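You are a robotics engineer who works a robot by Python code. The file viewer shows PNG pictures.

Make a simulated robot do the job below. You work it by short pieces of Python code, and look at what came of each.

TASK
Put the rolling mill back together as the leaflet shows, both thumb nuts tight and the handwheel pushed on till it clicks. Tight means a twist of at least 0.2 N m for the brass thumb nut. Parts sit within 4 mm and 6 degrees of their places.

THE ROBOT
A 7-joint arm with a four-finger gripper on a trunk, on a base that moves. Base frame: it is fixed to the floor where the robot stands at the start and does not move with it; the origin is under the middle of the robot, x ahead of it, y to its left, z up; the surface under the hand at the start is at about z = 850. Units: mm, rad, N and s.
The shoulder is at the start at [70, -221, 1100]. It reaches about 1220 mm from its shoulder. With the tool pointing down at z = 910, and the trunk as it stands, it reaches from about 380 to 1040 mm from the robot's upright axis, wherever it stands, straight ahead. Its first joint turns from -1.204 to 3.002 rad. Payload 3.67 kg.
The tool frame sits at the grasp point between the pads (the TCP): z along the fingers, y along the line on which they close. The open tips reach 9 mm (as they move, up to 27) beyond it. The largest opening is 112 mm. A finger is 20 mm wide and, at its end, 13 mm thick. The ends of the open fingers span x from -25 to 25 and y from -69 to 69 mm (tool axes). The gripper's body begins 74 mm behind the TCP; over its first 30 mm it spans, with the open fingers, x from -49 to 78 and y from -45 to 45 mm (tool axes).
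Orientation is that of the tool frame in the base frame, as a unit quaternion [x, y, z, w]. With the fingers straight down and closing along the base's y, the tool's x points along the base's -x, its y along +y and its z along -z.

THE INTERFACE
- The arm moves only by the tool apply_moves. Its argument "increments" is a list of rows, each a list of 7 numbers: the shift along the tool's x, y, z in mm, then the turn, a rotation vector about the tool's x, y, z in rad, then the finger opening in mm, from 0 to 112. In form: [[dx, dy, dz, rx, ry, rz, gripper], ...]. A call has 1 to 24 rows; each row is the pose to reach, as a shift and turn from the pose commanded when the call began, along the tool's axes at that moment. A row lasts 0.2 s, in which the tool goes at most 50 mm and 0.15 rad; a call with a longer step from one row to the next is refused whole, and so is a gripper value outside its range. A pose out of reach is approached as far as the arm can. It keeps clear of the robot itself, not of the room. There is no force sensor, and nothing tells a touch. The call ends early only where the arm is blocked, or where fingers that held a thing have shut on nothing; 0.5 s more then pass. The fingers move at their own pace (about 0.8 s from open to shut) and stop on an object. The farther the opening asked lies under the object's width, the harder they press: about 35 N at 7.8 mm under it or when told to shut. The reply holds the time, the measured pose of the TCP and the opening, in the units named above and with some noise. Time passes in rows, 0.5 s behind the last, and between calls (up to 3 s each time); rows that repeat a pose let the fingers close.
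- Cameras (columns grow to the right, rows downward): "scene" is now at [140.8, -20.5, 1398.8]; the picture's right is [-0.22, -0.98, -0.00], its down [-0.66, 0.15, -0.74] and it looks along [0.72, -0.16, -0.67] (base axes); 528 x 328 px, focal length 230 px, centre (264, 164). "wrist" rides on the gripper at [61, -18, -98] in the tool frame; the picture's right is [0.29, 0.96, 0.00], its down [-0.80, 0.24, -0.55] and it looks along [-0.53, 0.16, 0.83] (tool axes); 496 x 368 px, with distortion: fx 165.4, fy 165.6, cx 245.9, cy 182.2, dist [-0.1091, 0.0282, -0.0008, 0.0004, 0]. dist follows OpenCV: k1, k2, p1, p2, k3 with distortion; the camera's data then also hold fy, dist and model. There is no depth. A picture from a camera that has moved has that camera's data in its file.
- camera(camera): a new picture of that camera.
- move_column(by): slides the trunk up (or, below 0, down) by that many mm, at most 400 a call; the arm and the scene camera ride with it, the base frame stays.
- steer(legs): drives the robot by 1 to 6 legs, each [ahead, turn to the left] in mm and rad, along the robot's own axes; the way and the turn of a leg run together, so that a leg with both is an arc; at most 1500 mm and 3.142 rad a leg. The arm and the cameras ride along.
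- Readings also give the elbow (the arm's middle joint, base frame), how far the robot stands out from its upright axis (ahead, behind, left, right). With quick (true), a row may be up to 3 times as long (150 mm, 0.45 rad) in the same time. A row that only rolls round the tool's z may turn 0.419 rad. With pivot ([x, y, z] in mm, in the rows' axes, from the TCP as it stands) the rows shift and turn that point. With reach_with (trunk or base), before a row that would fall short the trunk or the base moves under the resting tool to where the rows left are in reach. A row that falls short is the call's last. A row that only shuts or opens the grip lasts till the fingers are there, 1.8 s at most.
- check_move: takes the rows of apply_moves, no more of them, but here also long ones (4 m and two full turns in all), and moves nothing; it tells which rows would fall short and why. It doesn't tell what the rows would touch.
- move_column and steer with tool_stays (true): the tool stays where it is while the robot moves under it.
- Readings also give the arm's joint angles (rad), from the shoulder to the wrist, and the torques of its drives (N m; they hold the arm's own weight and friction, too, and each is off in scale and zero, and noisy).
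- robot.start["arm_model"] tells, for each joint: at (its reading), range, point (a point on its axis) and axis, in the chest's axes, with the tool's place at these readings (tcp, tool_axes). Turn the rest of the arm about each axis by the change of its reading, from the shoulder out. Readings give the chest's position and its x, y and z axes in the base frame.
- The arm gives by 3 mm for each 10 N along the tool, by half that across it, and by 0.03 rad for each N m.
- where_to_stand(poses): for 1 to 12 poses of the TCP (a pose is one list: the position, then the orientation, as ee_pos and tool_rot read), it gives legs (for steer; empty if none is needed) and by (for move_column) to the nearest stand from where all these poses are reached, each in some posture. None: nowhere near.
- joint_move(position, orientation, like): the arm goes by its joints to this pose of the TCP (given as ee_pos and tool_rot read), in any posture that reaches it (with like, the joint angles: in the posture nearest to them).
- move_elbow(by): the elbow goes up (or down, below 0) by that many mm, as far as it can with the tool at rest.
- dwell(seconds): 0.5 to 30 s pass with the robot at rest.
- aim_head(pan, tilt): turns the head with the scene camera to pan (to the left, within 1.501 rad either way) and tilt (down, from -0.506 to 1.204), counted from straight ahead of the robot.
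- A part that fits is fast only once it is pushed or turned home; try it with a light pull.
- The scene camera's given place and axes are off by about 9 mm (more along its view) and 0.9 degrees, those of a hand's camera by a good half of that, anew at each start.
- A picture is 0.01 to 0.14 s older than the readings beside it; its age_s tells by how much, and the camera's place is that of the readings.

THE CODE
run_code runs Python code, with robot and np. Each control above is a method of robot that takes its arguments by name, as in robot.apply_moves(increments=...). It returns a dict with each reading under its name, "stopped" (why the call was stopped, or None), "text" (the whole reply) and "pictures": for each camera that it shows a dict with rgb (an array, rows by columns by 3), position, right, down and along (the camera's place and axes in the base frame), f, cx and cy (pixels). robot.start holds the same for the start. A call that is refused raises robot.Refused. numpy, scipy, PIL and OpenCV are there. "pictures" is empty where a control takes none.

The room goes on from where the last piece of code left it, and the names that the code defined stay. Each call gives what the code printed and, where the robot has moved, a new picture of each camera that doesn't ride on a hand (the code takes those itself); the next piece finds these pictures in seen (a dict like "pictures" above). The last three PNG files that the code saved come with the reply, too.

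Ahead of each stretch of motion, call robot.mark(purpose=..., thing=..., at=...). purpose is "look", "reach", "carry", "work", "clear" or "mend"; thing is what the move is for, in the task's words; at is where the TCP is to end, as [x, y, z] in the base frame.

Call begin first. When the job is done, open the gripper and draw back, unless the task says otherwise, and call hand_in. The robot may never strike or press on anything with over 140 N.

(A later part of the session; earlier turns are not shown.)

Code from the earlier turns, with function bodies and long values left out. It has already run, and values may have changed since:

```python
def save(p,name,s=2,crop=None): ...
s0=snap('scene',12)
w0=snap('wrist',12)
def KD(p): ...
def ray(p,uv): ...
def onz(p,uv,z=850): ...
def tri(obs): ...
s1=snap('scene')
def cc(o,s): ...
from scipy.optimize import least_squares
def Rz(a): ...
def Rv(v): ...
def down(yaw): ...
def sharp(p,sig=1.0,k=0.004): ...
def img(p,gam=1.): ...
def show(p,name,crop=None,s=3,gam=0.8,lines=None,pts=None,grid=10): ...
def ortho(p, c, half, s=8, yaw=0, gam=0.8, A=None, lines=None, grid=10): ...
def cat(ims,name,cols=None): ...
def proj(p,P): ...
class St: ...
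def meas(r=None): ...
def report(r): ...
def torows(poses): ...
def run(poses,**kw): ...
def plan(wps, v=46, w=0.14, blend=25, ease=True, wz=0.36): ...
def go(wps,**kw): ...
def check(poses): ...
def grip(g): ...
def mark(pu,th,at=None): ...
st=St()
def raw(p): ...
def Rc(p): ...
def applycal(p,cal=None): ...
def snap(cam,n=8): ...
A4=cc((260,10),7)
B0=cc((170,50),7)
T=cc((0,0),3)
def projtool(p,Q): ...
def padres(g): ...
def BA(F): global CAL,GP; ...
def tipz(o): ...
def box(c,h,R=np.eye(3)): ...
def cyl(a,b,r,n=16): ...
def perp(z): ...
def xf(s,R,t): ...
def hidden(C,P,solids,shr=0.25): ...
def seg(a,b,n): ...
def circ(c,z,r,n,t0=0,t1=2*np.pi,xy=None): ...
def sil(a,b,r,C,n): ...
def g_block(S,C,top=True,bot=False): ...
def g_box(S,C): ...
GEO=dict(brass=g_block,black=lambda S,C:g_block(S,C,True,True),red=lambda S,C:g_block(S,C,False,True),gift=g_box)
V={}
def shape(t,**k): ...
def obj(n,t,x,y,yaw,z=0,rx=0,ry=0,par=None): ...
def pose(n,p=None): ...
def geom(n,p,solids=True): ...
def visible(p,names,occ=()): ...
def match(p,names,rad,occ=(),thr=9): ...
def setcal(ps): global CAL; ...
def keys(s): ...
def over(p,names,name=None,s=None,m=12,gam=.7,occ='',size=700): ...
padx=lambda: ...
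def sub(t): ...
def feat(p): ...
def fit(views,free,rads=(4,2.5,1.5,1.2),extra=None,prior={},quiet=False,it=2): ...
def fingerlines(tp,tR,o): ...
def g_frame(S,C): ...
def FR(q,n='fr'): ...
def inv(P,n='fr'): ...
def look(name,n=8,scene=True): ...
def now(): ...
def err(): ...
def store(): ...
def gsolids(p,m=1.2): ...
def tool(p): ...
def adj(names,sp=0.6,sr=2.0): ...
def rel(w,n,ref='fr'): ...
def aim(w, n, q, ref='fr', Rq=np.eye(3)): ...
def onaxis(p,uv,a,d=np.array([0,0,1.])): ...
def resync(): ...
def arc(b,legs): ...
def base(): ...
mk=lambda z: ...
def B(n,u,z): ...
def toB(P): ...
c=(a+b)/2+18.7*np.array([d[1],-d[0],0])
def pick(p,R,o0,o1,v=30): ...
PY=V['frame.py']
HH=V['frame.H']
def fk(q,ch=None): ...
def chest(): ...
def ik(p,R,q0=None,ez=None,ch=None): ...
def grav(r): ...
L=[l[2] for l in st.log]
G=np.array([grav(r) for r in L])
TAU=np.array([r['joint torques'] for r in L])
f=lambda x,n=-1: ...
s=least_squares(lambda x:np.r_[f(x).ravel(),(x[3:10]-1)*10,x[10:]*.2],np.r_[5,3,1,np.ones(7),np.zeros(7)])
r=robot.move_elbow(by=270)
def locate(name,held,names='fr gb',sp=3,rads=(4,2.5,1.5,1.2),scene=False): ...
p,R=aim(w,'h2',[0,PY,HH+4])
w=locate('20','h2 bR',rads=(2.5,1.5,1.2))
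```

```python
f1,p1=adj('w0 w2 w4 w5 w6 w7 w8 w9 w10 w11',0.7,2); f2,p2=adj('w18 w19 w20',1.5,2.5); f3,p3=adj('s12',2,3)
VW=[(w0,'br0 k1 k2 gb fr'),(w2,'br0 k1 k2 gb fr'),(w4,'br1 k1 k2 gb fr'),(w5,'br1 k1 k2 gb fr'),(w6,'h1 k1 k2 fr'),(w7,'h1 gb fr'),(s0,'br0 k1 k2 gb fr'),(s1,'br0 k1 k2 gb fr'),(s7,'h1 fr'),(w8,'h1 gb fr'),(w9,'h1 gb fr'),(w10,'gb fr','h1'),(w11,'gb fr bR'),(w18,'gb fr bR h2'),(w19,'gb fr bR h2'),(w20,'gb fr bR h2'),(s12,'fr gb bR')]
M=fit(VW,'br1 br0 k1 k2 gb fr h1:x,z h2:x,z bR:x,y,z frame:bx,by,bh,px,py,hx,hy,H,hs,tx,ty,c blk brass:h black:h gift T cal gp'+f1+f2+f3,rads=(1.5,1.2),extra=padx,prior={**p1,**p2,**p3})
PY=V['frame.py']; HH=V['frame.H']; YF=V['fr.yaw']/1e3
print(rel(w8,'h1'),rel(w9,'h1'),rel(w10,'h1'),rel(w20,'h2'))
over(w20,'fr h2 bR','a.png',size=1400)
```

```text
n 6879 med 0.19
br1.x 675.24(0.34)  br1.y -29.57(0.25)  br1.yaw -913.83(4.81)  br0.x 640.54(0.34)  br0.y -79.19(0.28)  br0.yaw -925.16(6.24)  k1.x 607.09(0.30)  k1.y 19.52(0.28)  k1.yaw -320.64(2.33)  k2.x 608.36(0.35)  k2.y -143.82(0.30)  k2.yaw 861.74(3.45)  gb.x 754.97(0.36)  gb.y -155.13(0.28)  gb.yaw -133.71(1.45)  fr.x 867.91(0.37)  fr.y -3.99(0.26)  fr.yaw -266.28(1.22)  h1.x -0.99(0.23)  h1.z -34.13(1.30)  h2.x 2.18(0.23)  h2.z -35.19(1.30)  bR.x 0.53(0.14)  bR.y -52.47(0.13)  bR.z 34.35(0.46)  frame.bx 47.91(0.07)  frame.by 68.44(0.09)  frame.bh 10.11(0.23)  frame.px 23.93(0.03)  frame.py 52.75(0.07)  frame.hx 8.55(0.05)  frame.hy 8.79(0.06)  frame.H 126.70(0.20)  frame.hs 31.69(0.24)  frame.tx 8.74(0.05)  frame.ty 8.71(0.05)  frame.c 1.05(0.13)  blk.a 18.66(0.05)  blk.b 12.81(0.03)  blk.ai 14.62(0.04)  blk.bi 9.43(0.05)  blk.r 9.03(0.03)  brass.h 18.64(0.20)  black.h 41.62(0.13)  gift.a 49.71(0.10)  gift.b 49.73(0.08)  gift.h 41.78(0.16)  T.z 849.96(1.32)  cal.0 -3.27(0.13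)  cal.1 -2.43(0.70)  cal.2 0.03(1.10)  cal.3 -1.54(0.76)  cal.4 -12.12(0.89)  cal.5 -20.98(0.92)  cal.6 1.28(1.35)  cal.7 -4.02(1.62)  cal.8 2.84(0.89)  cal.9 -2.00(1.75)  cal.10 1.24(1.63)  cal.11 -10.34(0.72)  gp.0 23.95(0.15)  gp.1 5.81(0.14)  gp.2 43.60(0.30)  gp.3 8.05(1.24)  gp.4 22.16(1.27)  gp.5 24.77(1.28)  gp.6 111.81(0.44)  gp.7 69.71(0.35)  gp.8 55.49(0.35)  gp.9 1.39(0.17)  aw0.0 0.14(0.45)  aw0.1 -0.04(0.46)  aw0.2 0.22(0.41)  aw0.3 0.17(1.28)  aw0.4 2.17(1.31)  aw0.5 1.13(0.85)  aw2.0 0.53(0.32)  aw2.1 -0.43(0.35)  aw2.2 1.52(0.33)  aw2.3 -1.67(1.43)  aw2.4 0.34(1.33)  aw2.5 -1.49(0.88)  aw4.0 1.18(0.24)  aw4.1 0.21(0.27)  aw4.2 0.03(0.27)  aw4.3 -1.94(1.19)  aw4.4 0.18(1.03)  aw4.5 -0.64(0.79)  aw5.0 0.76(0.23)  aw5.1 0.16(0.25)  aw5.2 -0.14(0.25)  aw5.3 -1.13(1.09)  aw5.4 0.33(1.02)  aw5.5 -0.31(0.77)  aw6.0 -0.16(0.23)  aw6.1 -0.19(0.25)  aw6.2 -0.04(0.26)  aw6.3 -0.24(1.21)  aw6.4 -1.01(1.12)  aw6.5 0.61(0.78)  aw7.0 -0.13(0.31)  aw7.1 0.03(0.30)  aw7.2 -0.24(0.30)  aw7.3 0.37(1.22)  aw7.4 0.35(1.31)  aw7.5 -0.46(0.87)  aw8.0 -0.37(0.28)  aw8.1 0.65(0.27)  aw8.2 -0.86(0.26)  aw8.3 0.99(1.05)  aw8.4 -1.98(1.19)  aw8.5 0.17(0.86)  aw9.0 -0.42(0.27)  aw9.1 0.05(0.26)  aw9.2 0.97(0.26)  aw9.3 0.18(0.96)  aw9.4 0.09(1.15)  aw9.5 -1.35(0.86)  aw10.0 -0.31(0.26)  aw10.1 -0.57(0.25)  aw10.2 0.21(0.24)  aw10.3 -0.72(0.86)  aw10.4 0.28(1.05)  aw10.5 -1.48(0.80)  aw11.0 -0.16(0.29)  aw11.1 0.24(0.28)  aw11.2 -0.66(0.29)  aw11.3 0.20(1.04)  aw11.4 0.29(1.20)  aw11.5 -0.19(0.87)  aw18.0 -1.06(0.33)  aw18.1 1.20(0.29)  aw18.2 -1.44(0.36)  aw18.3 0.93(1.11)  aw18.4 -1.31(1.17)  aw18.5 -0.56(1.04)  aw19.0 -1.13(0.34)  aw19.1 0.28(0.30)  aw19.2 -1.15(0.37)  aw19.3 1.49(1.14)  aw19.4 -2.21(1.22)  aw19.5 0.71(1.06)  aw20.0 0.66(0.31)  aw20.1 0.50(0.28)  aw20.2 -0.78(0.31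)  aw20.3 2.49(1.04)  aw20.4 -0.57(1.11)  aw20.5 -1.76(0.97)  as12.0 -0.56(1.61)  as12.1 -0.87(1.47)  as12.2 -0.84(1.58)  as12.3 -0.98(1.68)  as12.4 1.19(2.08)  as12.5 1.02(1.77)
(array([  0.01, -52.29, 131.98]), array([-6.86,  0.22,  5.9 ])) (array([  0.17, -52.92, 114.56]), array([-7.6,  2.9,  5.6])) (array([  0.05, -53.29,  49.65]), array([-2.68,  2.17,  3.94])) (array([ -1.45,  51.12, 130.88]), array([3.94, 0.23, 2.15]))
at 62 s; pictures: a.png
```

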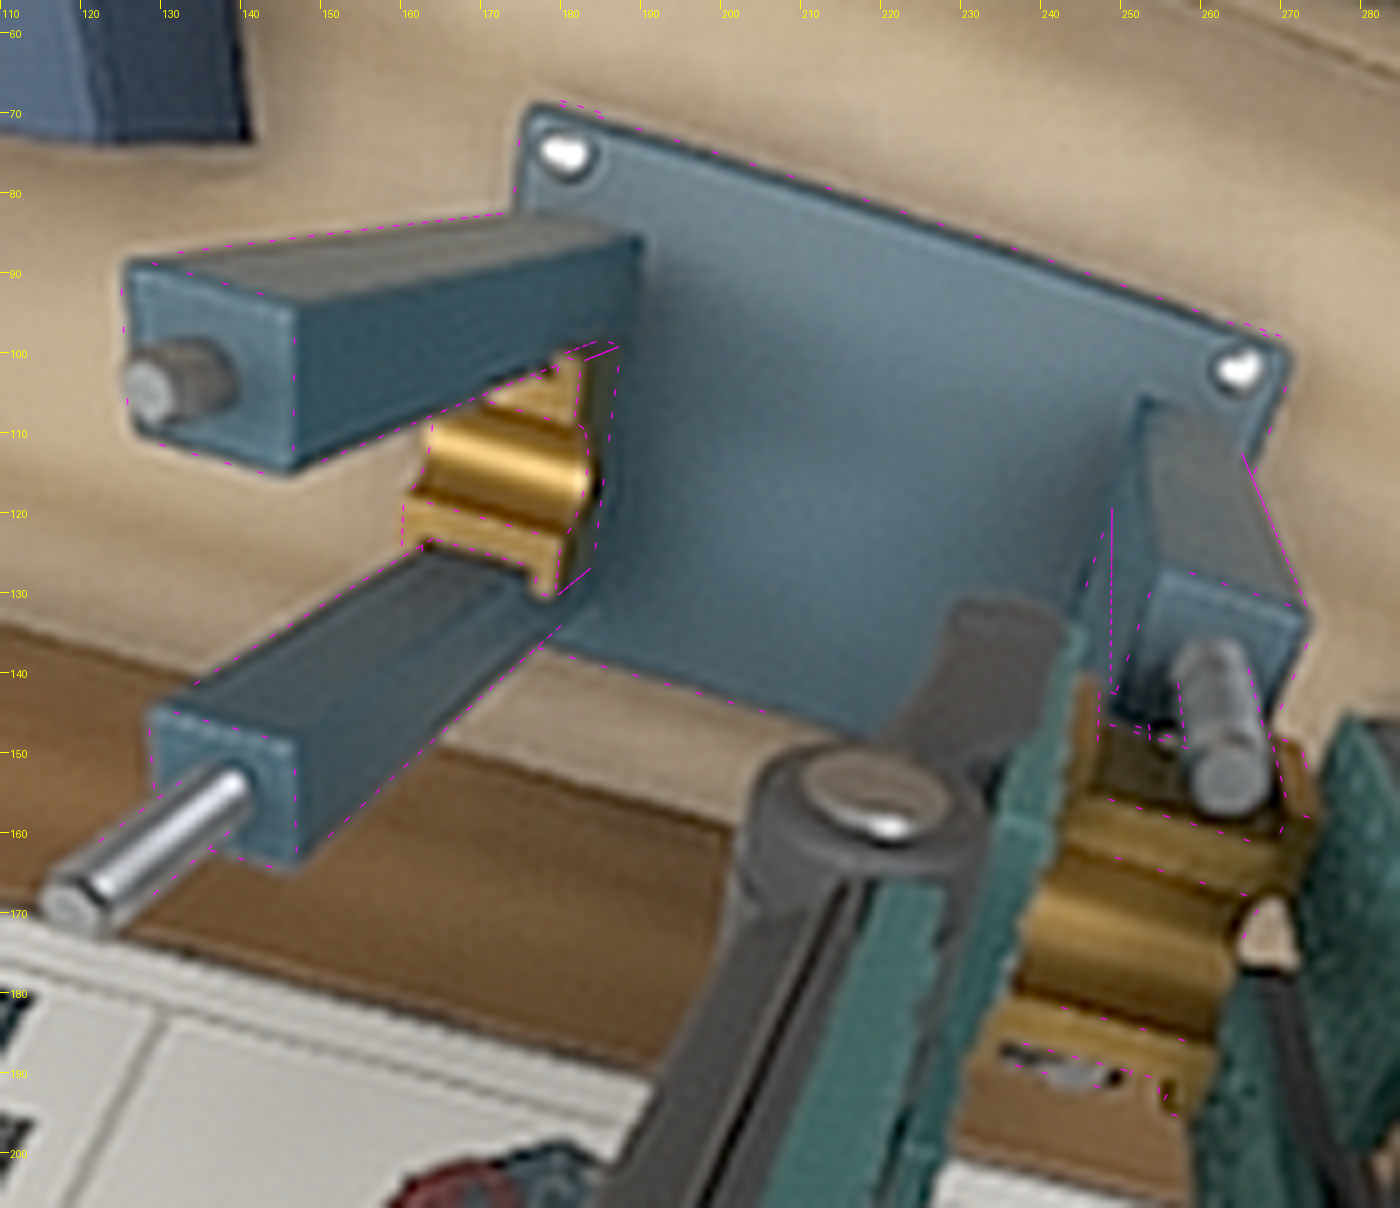

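```python
store()
def center(name,held,q,occ='',tol=0.55,tries=3,names='fr gb',w=None):
    for i in range(tries):
        d=rel(w,held)[0]-q
        if np.abs(d[:2]).max()<tol: return w
        p,R=aim(w,held,q); R=st.R; t0,R0=pose('fr'); p=st.p-R0@d
        run([(p,R,st.g)])
        w=locate(name+'abcd'[i],held+' '+occ,names,rads=(2.5,1.5,1.2))
    assert np.abs((rel(w,held)[0]-q)[:2]).max()<tol+.15
    return w
w=center('21','h2',np.array([0,PY,HH+2.5]),'bR',w=w20)
go([(st.p-[0,0,12],None,None,8)])
w=locate('22','h2 bR',rads=(2.5,1.5,1.2))
cat([show(x,None,(225,110,295,210),9,gam=.6) for x in (w20,w22)],'a.png')
```

```text
t 62.8 pos [ 881.1   47.8 1014. ] err [-0.95  0.96 -1.68] rerr(mrad) [ 6.17 -0.16 -6.56] open 25.6 stopped None
   q [ 2.4   0.06  0.4   1.47 -0.36 -1.02 -0.07] tau [57.14  1.43  8.04 -6.74 -0.07  0.31  0.26]
look 21a tool [ 880.59   47.6  1015.56] err [-1.46  0.76 -0.12] rerr [ 6.09 -1.2  -3.83]
n 258 med 0.178
aw21a.0 -0.95(0.12)  aw21a.1 -0.14(0.09)  aw21a.2 -1.27(0.21)  aw21a.3 1.93(0.89)  aw21a.4 -0.77(0.94)  aw21a.5 0.04(0.73)
rel [ -0.08  52.87 129.13] [3.97 0.98 2.23]
t 64.0 pos [ 881.1   47.  1001.9] err [-0.95  0.16 -1.78] rerr(mrad) [ 5.91 -2.15 -6.55] open 25.6 stopped None
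   q [ 2.39  0.05  0.4   1.48 -0.36 -1.   -0.07] tau [57.72  2.85  6.77 -5.61 -0.27  0.55  0.28]
look 22 tool [ 880.34   47.09 1002.86] err [-1.71  0.25 -0.82] rerr [ 5.36 -2.8  -2.95]
n 252 med 0.182
aw22.0 -0.25(0.11)  aw22.1 0.31(0.09)  aw22.2 -0.88(0.20)  aw22.3 2.79(1.06)  aw22.4 0.29(0.91)  aw22.5 -0.84(0.72)
rel [  0.39  52.94 116.83] [4.24 0.49 2.22]
at 64 s; pictures: scene, a.png
```

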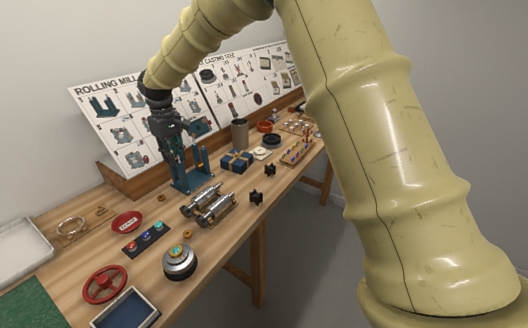

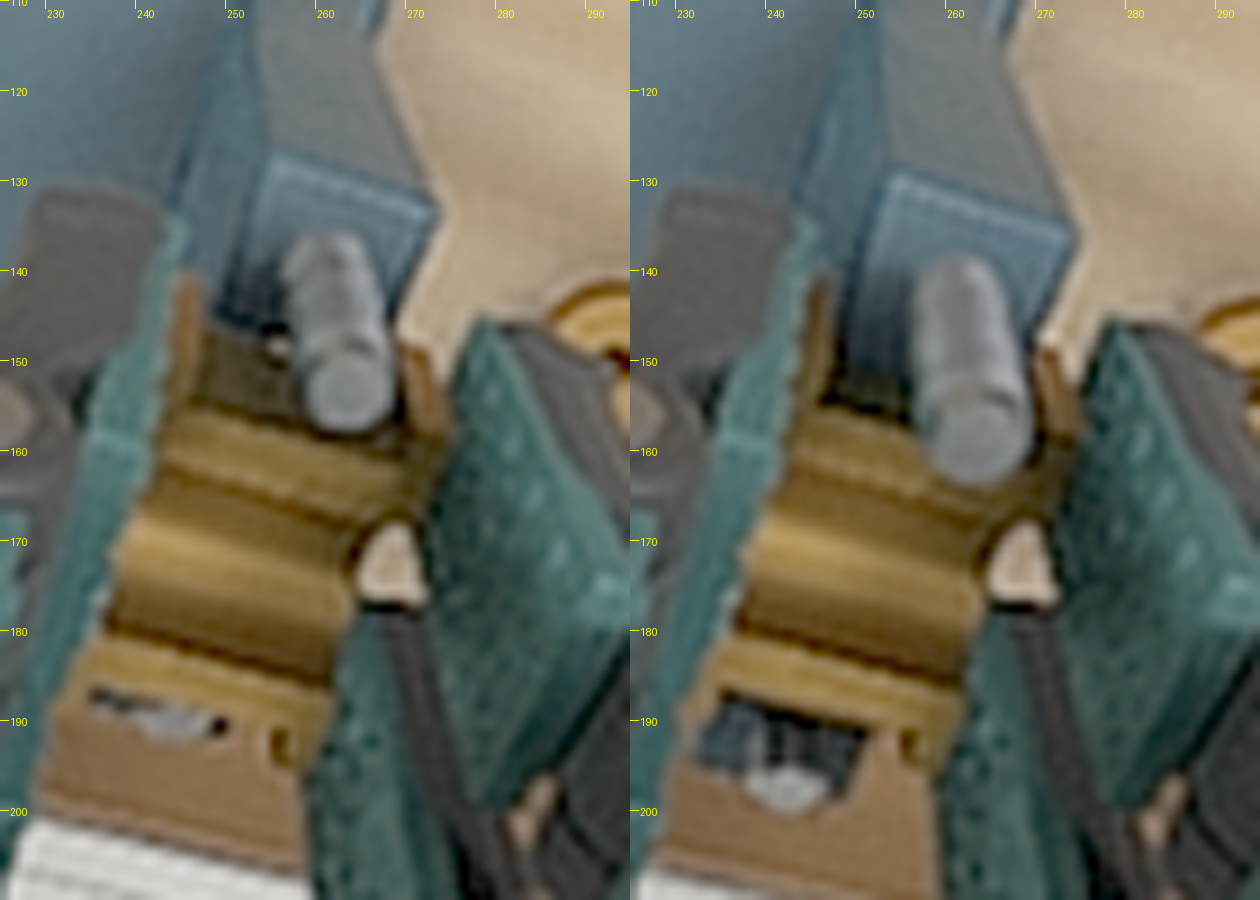

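```python
p=st.p.copy(); p[2]=934.3
go([(p,None,None,22)])
look('23',scene=False)
mark('clear','second brass bearing block',p+[0,0,112])
run([(p,st.R,38)]*2+plan([(p+[0,0,112],None,38,40)]))
obj('bL','brass',0,PY,0,z=34,par='fr')
w=locate('24','',names='fr gb bR',scene=True)
M=fit([(w24,'bL','fr'),(s24,'bL','fr')],'bL:z',rads=(2,1.2))
cat([over(w24,'bL',occ='fr'),over(s24,'bL bR fr')],'a.png')
PT={k:tri(v)[0] for k,v in dict(tipA=[(w0,B0(512,683)),(w7,T(886,128)),(w4,A4(610,1240)),(w18,T(638,25))],tipB=[(w0,B0(668,574)),(w4,A4(760,815)),(w5,T(1002,385))]).items()}; print(PT)
cat([ortho(w,(760,85,882),110,3.5,yaw=-0.27) for w in (w0,w7,w18,w24)],'b.png',2)
show(w20,'c.png',(195,0,370,90),9)
```

```text
t 65.5 pos [880.5  47.2 934.2] err [-1.55  0.36 -0.1 ] rerr(mrad) [ 6.17 -0.16 -6.56] open 25.6 stopped None
   q [ 2.32  0.04  0.37  1.5  -0.38 -0.9  -0.06] tau [59.05  0.99  6.16 -4.39 -0.21  0.3   0.28]
look 23 tool [879.59  46.79 934.16] err [-2.46 -0.05 -0.14] rerr [ 6.42 -1.21 -4.55]
t 67.6 pos [ 882.1   47.8 1047.2] err [0.05 0.96 0.9 ] rerr(mrad) [ 5.91 -2.15 -6.55] open 38.0 stopped None
   q [ 2.43  0.05  0.41  1.45 -0.35 -1.06 -0.08] tau [55.38  1.25  6.88 -7.04 -0.04  0.38  0.16]
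look 24 tool [ 881.74   48.02 1046.39] err [-0.31  1.18  0.09] rerr [ 5.9  -1.71 -3.3 ]
n 379 med 0.183
aw24.0 -0.60(0.15)  aw24.1 -0.54(0.11)  aw24.2 -0.24(0.22)  aw24.3 2.32(0.88)  aw24.4 -1.91(0.99)  aw24.5 0.43(0.77)
n 111 med 0.182
bL.z 36.20(0.51)
{'tipA': array([743.07,  -2.61, 879.22]), 'tipB': array([684.99,  40.58, 874.92])}
at 68 s; pictures: scene, a.png, b.png, c.png
```

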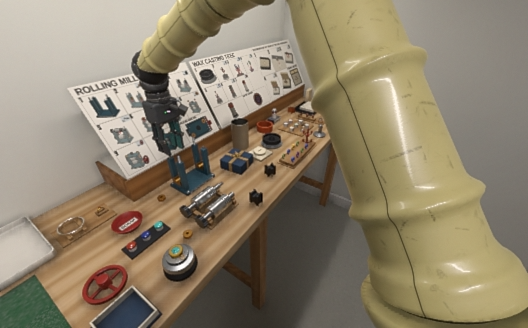

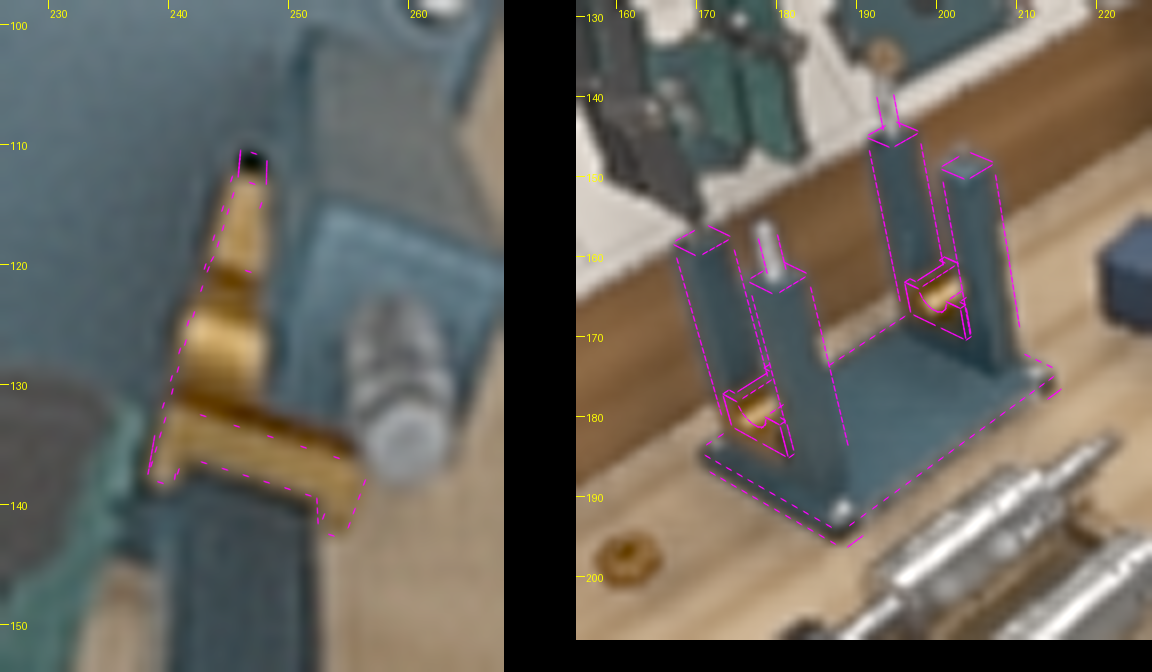

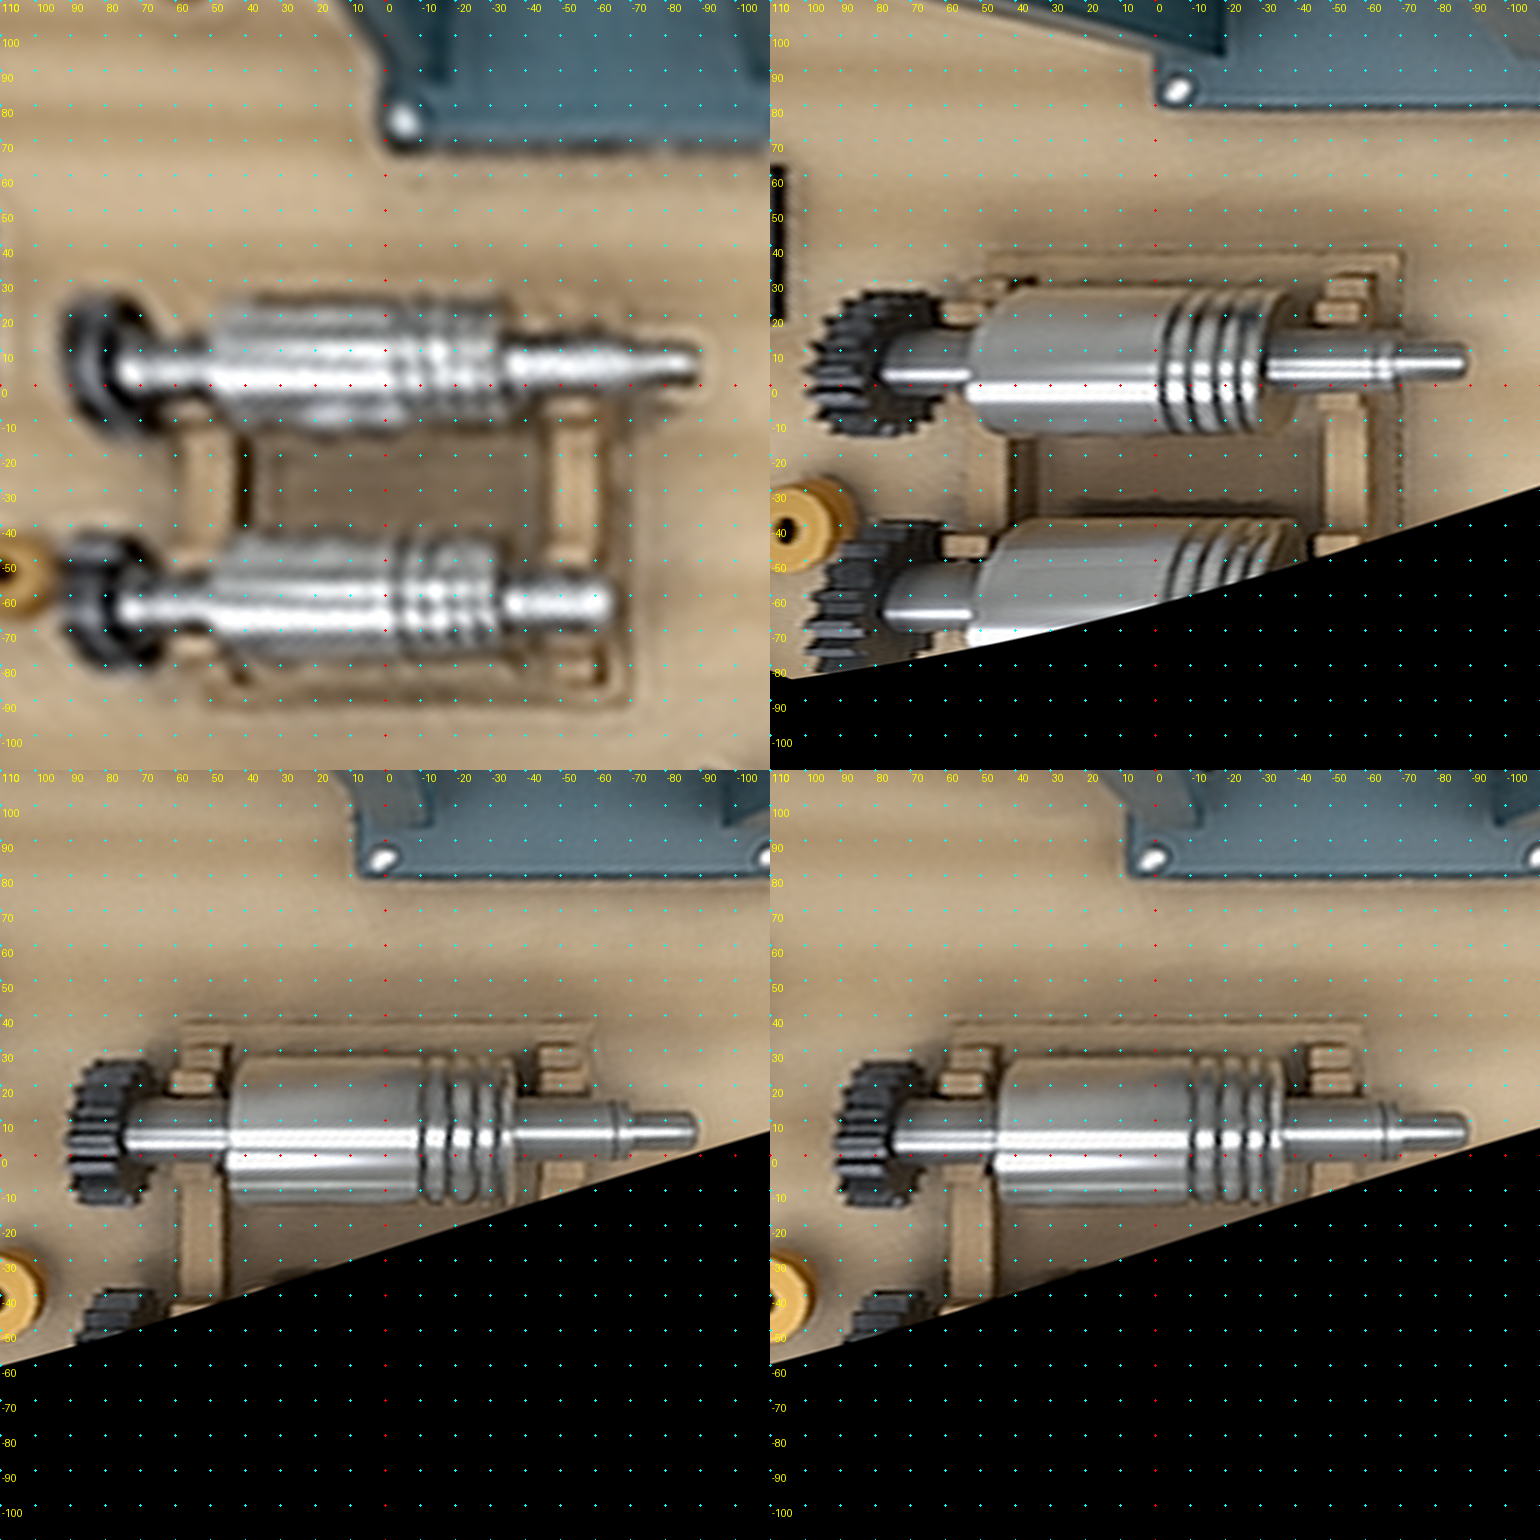

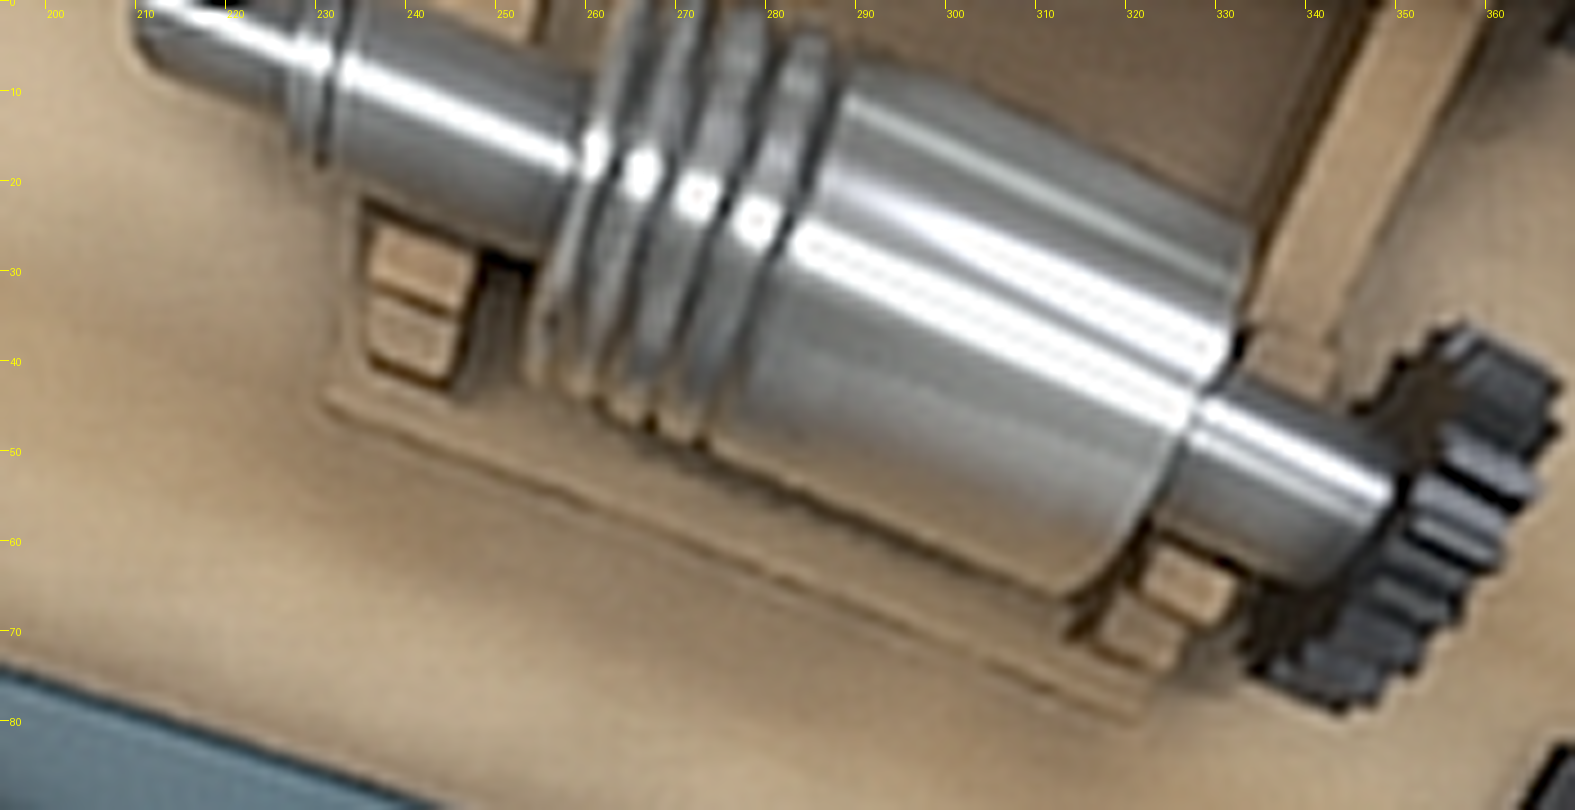

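```python
def g_roll(S,C,long):
    S=sub('rol'); R,L,r,g0,g1,rg=[S[k] for k in 'R L r g0 g1 rg'.split()]; Y=lambda y:(0,y,0); ax=(0,1.,0); e=S['eA'] if long else S['eB']
    E=[sil(Y(-12),Y(L-1),R,C,14),circ(Y(L),ax,R-.5,36),circ(Y(-L),ax,R-.5,36),sil(Y(L),Y(g0),r,C,8),sil(Y(-L),Y(-e+1),r,C,8),circ(Y(g0),ax,r,14),circ(Y(L),ax,r,14),circ(Y(-L),ax,r,14)]
    O=[cyl(Y(-L),Y(L),R),cyl(Y(-e),Y(g0),r),cyl(Y(g0),Y(g1),rg)]
    if long: E+=[sil(Y(-e),Y(-S['t']+1),S['rt'],C,7),circ(Y(-S['t']),ax,S['rt']-.5,10)]; O.append(cyl(Y(-S['t']),Y(0),S['rt']))
    else: E.append(circ(Y(-e),ax,r-.5,16))
    return np.concatenate(E),O
GEO['rolA']=lambda S,C:g_roll(S,C,True); GEO['rolB']=lambda S,C:g_roll(S,C,False)
shape('rol',R=20,L=39,r=8,g0=68,g1=80,rg=20.5,eA=72,eB=68,t=93,rt=5)
c=np.array([760,85,0])+Rz(-.27)@[6,4,0]; obj('rA','rolA',c[0],c[1],-.265,z=29)
c=np.array([760,85,0])+Rz(-.27)@[-62,4,0]; obj('rB','rolB',c[0],c[1],-.265,z=29)
VR=[(w,'rA rB','fr') for w in (w0,w2,w4,w5,w6,w7,w11,w18,w20,w24,s1,s12)]
M=fit(VR,'rA rB rA:z rB:z',rads=(3,2))
M=fit(VR,'rA rB rA:z rB:z rol:R,L,r,g0,eB,t,rt',rads=(2,1.5,1.2))
cat([over(w,'rA rB',size=780) for w in (w5,w7,w24,w2)],'a.png',2)
```

```text
Traceback (most recent call last):
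  File "code39", line 10, in <module>
    shape('rol',R=20,L=39,r=8,g0=68,g1=80,rg=20.5,eA=72,eB=68,t=93,rt=5)
    ~~~~~^^^^^^^^^^^^^^^^^^^^^^^^^^^^^^^^^^^^^^^^^^^^^^^^^^^^^^^^^^^^^^^
TypeError: shape() got multiple values for argument 't'
at 68 s; pictures: none, as the robot has not moved
```

```python
shape('rol',R=20,L=39,r=8,g0=68,g1=80,rg=20.5,eA=72,eB=68,rt=5); V['rol.t']=93.
c=np.array([760,85,0])+Rz(-.27)@[6,4,0]; obj('rA','rolA',c[0],c[1],-.265,z=29)
c=np.array([760,85,0])+Rz(-.27)@[-62,4,0]; obj('rB','rolB',c[0],c[1],-.265,z=29)
VR=[(w,'rA rB','fr') for w in (w0,w2,w4,w5,w6,w7,w11,w18,w20,w24,s1,s12)]
M=fit(VR,'rA rB rA:z rB:z',rads=(3,2))
M=fit(VR,'rA rB rA:z rB:z rol:R,L,r,g0,eB,t,rt',rads=(2,1.5,1.2))
cat([over(w,'rA rB',size=780) for w in (w5,w7,w24,w2)],'a.png',2)
```

```text
n 2082 med 0.436
rA.x 767.55(0.03)  rA.y 86.58(0.04)  rA.yaw -273.10(0.59)  rB.x 702.00(0.05)  rB.y 104.57(0.07)  rB.yaw -282.22(0.99)  rA.z 29.19(0.05)  rB.z 29.05(0.09)
n 2044 med 0.315
rA.x 766.83(0.03)  rA.y 85.88(0.05)  rA.yaw -270.56(0.59)  rB.x 701.53(0.05)  rB.y 104.17(0.08)  rB.yaw -271.39(1.11)  rA.z 28.96(0.05)  rB.z 28.71(0.09)  rol.R 20.57(0.03)  rol.L 38.59(0.04)  rol.r 8.93(0.03)  rol.g0 69.47(0.14)  rol.eB 68.12(0.10)  rol.t 91.10(0.14)  rol.rt 5.66(0.06)
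at 68 s; pictures: a.png
```

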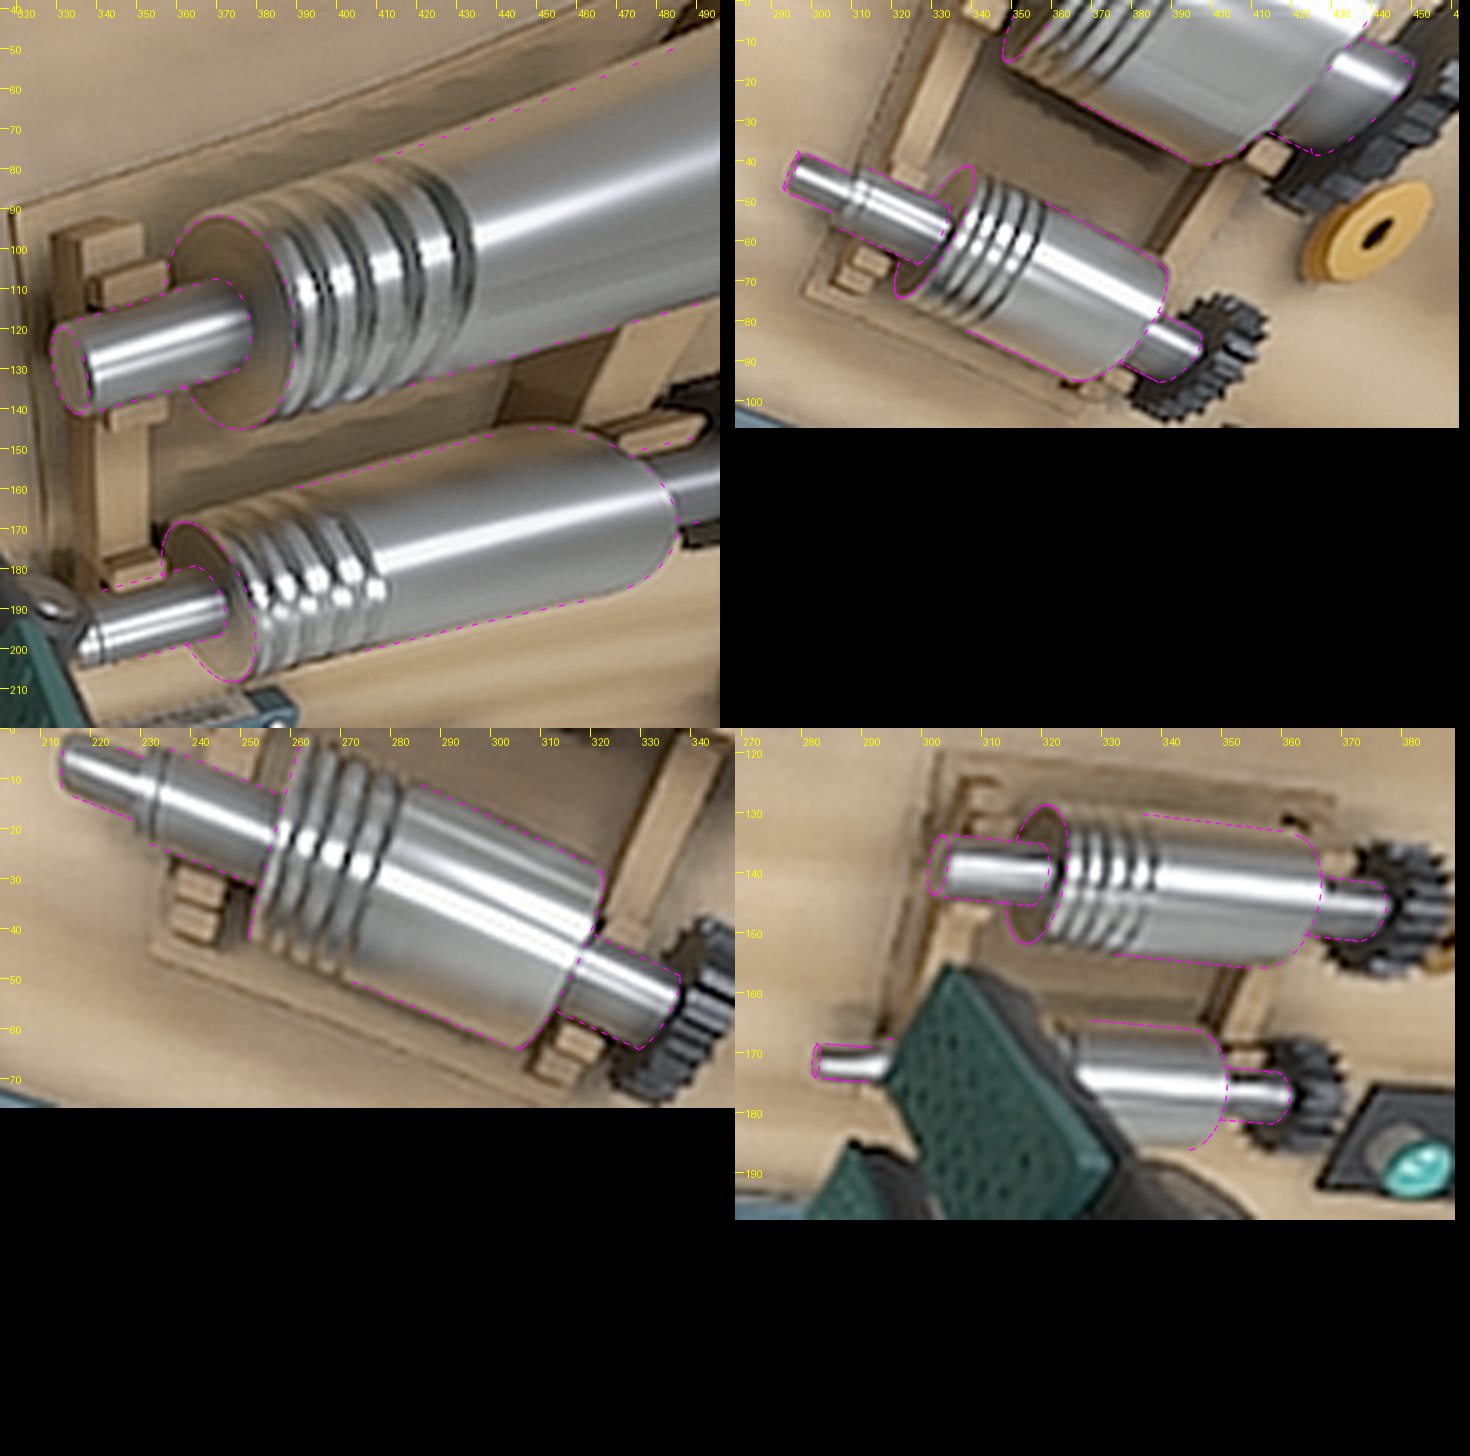

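```python
RR=down(V['rA.yaw']/1e3-np.pi/2); g=FR([0,4.5,17],'rA')
mark('reach','lower roller',g)
pl=plan([(g+[0,0,135],down(-1.2),52),(g+[1,0,38],RR,52,30)]); check(pl); run(pl)
w=locate('25','',names='rA rB fr gb')
print(inv(tool(w)[0],'rA'))
over(w,'rA rB fr','a.png',size=1400)
```

```text
14 rows: every row is in reach
t 70.8 pos [767.3  93.8 931.4] err [-1.73  3.59 -2.52] rerr(mrad) [ 1.21 -1.59 -6.04] open 52.1 stopped None
   q [ 2.54 -0.19  0.07  1.84  0.18 -0.69  1.07] tau [47.61  4.49 -1.08 -3.49 -0.23  0.52  0.34]
look 25 tool [767.53  91.74 932.83] err [-1.5   1.52 -1.09] rerr [ 1.09  0.33 -3.4 ]
n 320 med 0.338
aw25.0 0.55(0.10)  aw25.1 1.60(0.07)  aw25.2 -1.16(0.12)  aw25.3 -2.73(1.06)  aw25.4 -4.29(1.03)  aw25.5 -3.90(0.63)
[-0.78  7.53 52.75]
at 71 s; pictures: scene, a.png
```

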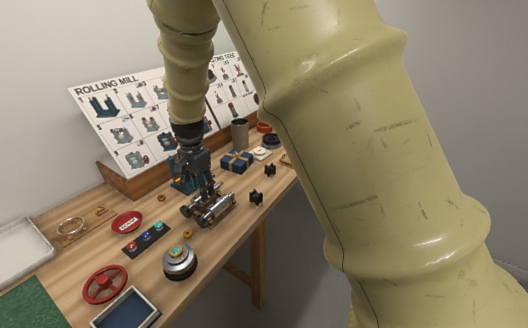

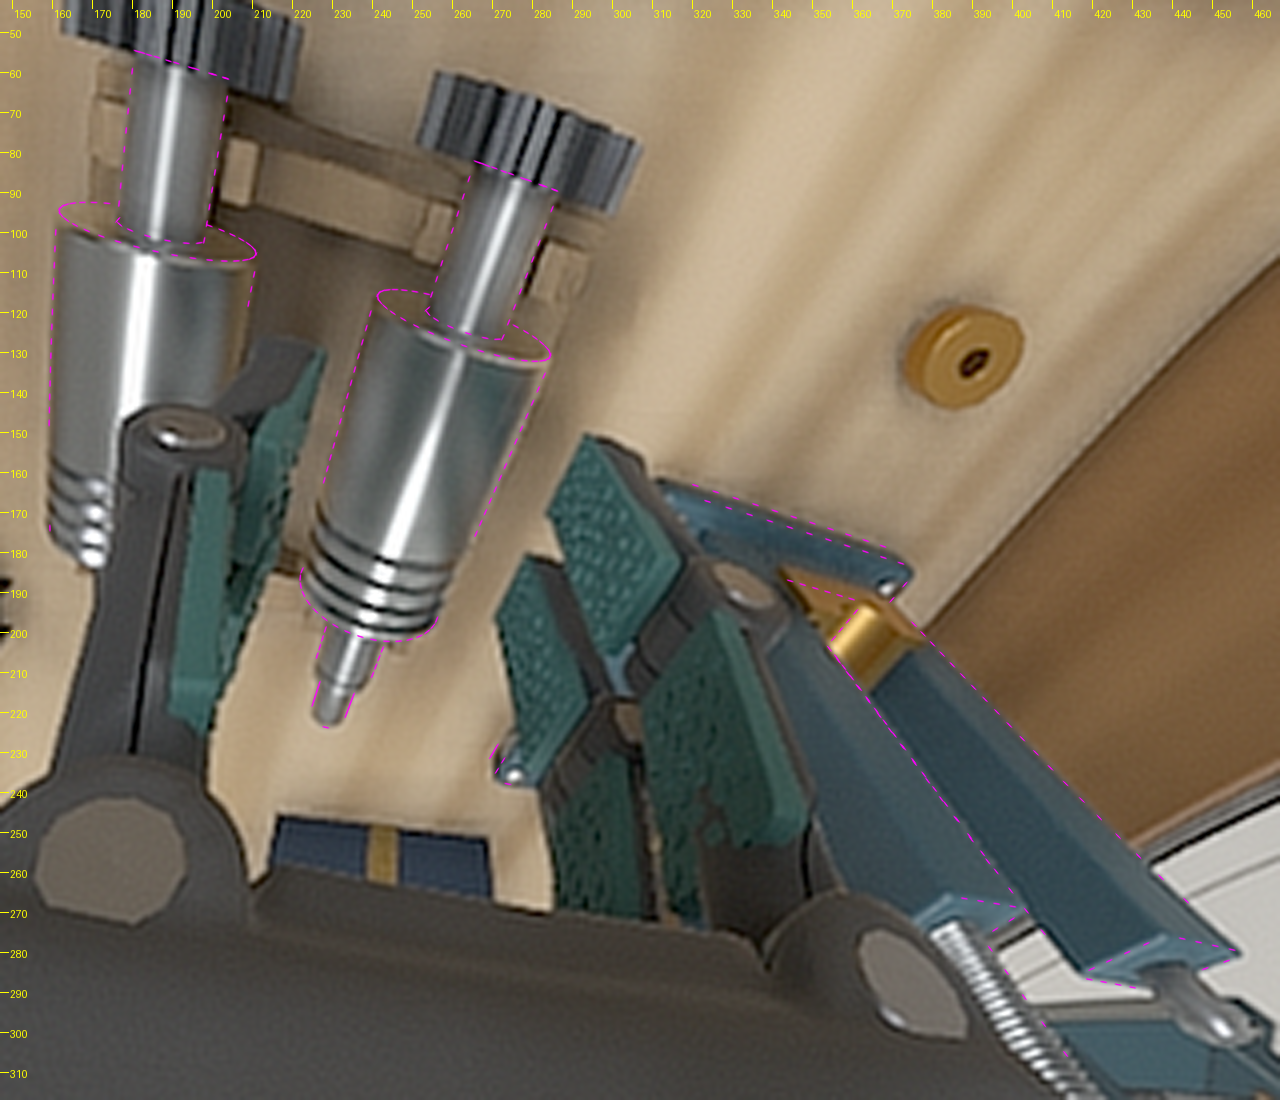

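```python
p=st.p+FR([0,5,16],'rA')-tool(w25)[0]
pick(p,Rz(.005)@st.R,52,28,v=22)
print(st.r['opening']); assert 37<st.r['opening']<44
mark('carry','lower roller',FR([0,5,69]))
go([(st.p+[0,0,50],None,None,25),(st.p+[5,-3,150],None,None,40),(FR([1,3,205]),down(YF-np.pi/2+.005),None,35),(FR([1,3,186]),None,None,25)])
obj('hA','rolA',5,0,np.pi/2,z=-16,par='tool')
w=look('26',scene=False)
M=fit([(w,'hA')],'hA:x,y,z,rx,yaw',rads=(4,2.5,1.5,1.2))
fr_,pr_=adj('w26',3,3); M=fit([(w,'fr gb bL bR rB','hA')],fr_,rads=(4,2.5,1.5,1.2),prior=pr_); print(rel(w,'hA'))
over(w,'hA fr bL','a.png',size=1300)
```

```text
t 72.3 pos [768.3  89.2 897.1] err [-0.81  1.63 -0.07] rerr(mrad) [4.39 0.84 1.76] open 41.2 stopped None
   q [ 2.48 -0.19  0.07  1.84  0.18 -0.64  1.06] tau [49.46  4.52  0.28 -4.27 -0.14  0.33  0.25]
41.2
t 75.5 pos [ 867.5    0.1 1035.7] err [-2.16  1.46 -0.26] rerr(mrad) [ 1.95  4.02 -2.51] open 41.2 stopped None
   q [ 2.44 -0.17  0.02  1.4   0.14 -1.04  1.1 ] tau [ 67.03   4.97  -0.61 -10.95  -0.09   0.36   0.17]
look 26 tool [ 867.45   -0.84 1036.36] err [-2.21  0.52  0.4 ] rerr [ 2.11  2.01 -0.29]
n 93 med 0.255
hA.x 4.65(0.19)  hA.y 0.83(0.11)  hA.z -18.50(0.29)  hA.rx 50.98(4.11)  hA.yaw 1586.85(2.07)
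n 163 med 0.284
aw26.0 -0.21(0.19)  aw26.1 0.86(0.17)  aw26.2 -1.90(0.48)  aw26.3 -0.28(1.30)  aw26.4 -0.64(1.48)  aw26.5 -4.02(0.76)
(array([ -0.9 ,  -0.93, 165.99]), array([52.4 ,  2.22, 16.7 ]))
at 76 s; pictures: scene, a.png
```

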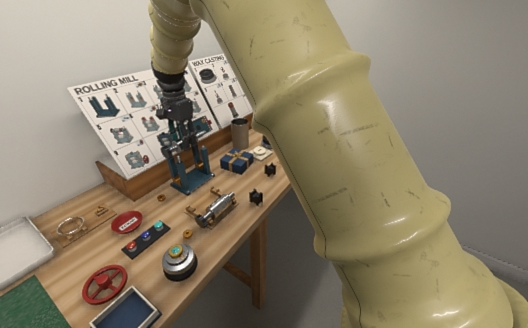

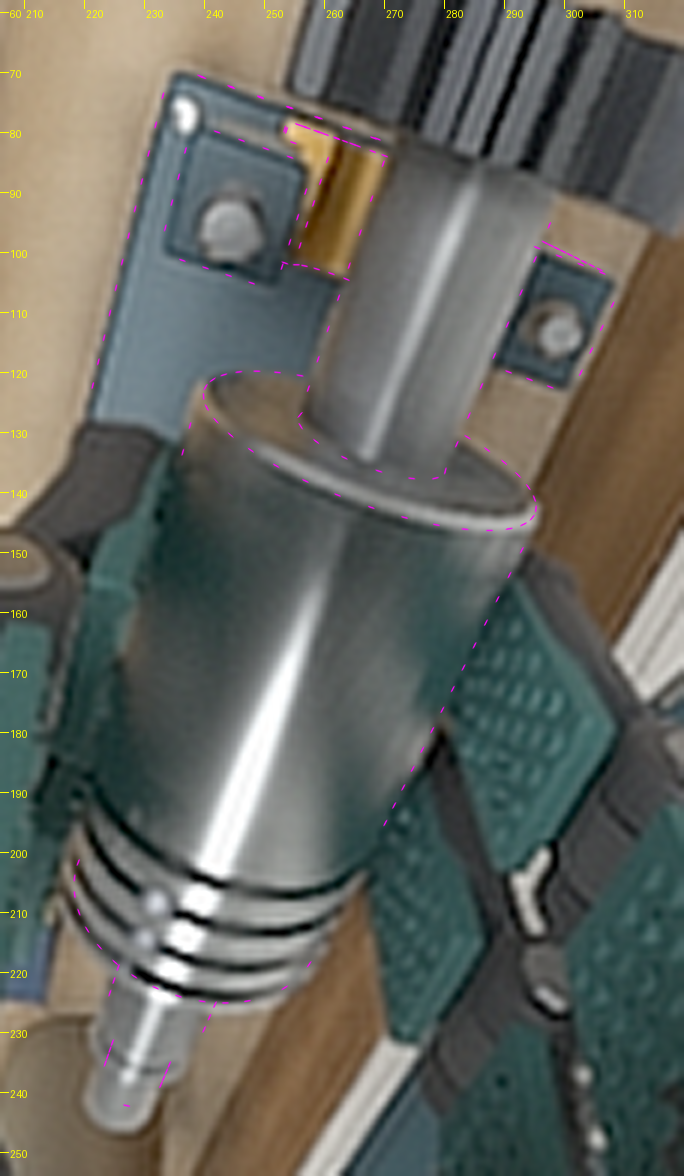

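```python
def g_roll(S,C,long):
    S=sub('rol'); R,L,r,g0,g1,rg=[S[k] for k in 'R L r g0 g1 rg'.split()]; Y=lambda y:(0,y,0); ax=(0,1.,0); e=S['eA'] if long else S['eB']; ch=S['ch']
    rim=lambda s:circ(Y(s*L),ax,R-ch,36) if s*C[1]>L else circ(Y(s*(L-ch*.5)),ax,R-ch*.5,36)
    E=[sil(Y(-12),Y(L-1),R,C,14),rim(1),rim(-1),sil(Y(L),Y(g0),r,C,8),sil(Y(-L),Y(-e+1),r,C,8),circ(Y(g0),ax,r,14),circ(Y(L),ax,r,14),circ(Y(-L),ax,r,14),circ(Y(g0),ax,rg-1,30),circ(Y(g1),ax,rg-1,30),circ(Y(-e),ax,r-.5,20)]
    O=[cyl(Y(-L+.3),Y(L-.3),R-.3),cyl(Y(-e),Y(g0),r),cyl(Y(g0),Y(g1),rg-1)]
    if long: E+=[sil(Y(-e),Y(-S['t']+1),S['rt'],C,7),circ(Y(-S['t']),ax,S['rt']-.7,16)]; O.append(cyl(Y(-S['t']+.5),Y(0),S['rt']-.3))
    return np.concatenate(E),O
V['rol.ch']=1.;V['rol.g1']=82.;V['rol.rg']=21.5
obj('hA','rolA',5,0,np.pi/2,z=-16.5,par='tool')
M=fit([(w26,'hA')],'hA:x,z',rads=(2.5,1.5,1.2))
fr_,pr_=adj('w25 w26',1.5,2.5)
VR=[(w,'rA rB','fr') for w in (w2,w4,w5,w6,w7,w11,w18,w20,w24)]+[(w25,'rA rB fr gb bL'),(w26,'hA fr bL gb rB')]
M=fit(VR,'rA rB rA:z rB:z hA:x,z,rx rol:R,L,r,g0,g1,eA,eB,t,rt'+fr_,rads=(2,1.5,1.2),prior=pr_); print(rel(w26,'hA'))
cat([over(w26,'hA fr bL',size=1200),over(w25,'rA',size=1200)],'a.png')
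```

```text
n 143 med 0.352
hA.x 4.56(0.05)  hA.z -16.97(0.13)
n 2624 med 0.291
rA.x 766.45(0.03)  rA.y 86.02(0.04)  rA.yaw -267.32(0.43)  rB.x 701.12(0.03)  rB.y 104.10(0.06)  rB.yaw -267.28(0.68)  rA.z 28.75(0.04)  rB.z 28.75(0.07)  hA.x 4.36(0.06)  hA.z -17.03(0.14)  hA.rx -2.48(1.97)  rol.R 21.10(0.02)  rol.L 38.59(0.03)  rol.r 9.20(0.03)  rol.g0 68.94(0.06)  rol.g1 81.50(0.07)  rol.eA 71.80(0.11)  rol.eB 67.44(0.09)  rol.t 91.36(0.11)  rol.rt 5.65(0.06)  aw25.0 0.12(0.08)  aw25.1 1.69(0.07)  aw25.2 -0.78(0.11)  aw25.3 -0.97(0.95)  aw25.4 -2.86(0.92)  aw25.5 -2.49(0.54)  aw26.0 -0.16(0.18)  aw26.1 0.87(0.15)  aw26.2 -1.65(0.43)  aw26.3 -0.23(1.22)  aw26.4 -0.48(1.38)  aw26.5 -3.57(0.78)
(array([ -1.68,  -0.62, 167.72]), array([-1.06,  1.97,  1.14]))
at 76 s; pictures: a.png
```

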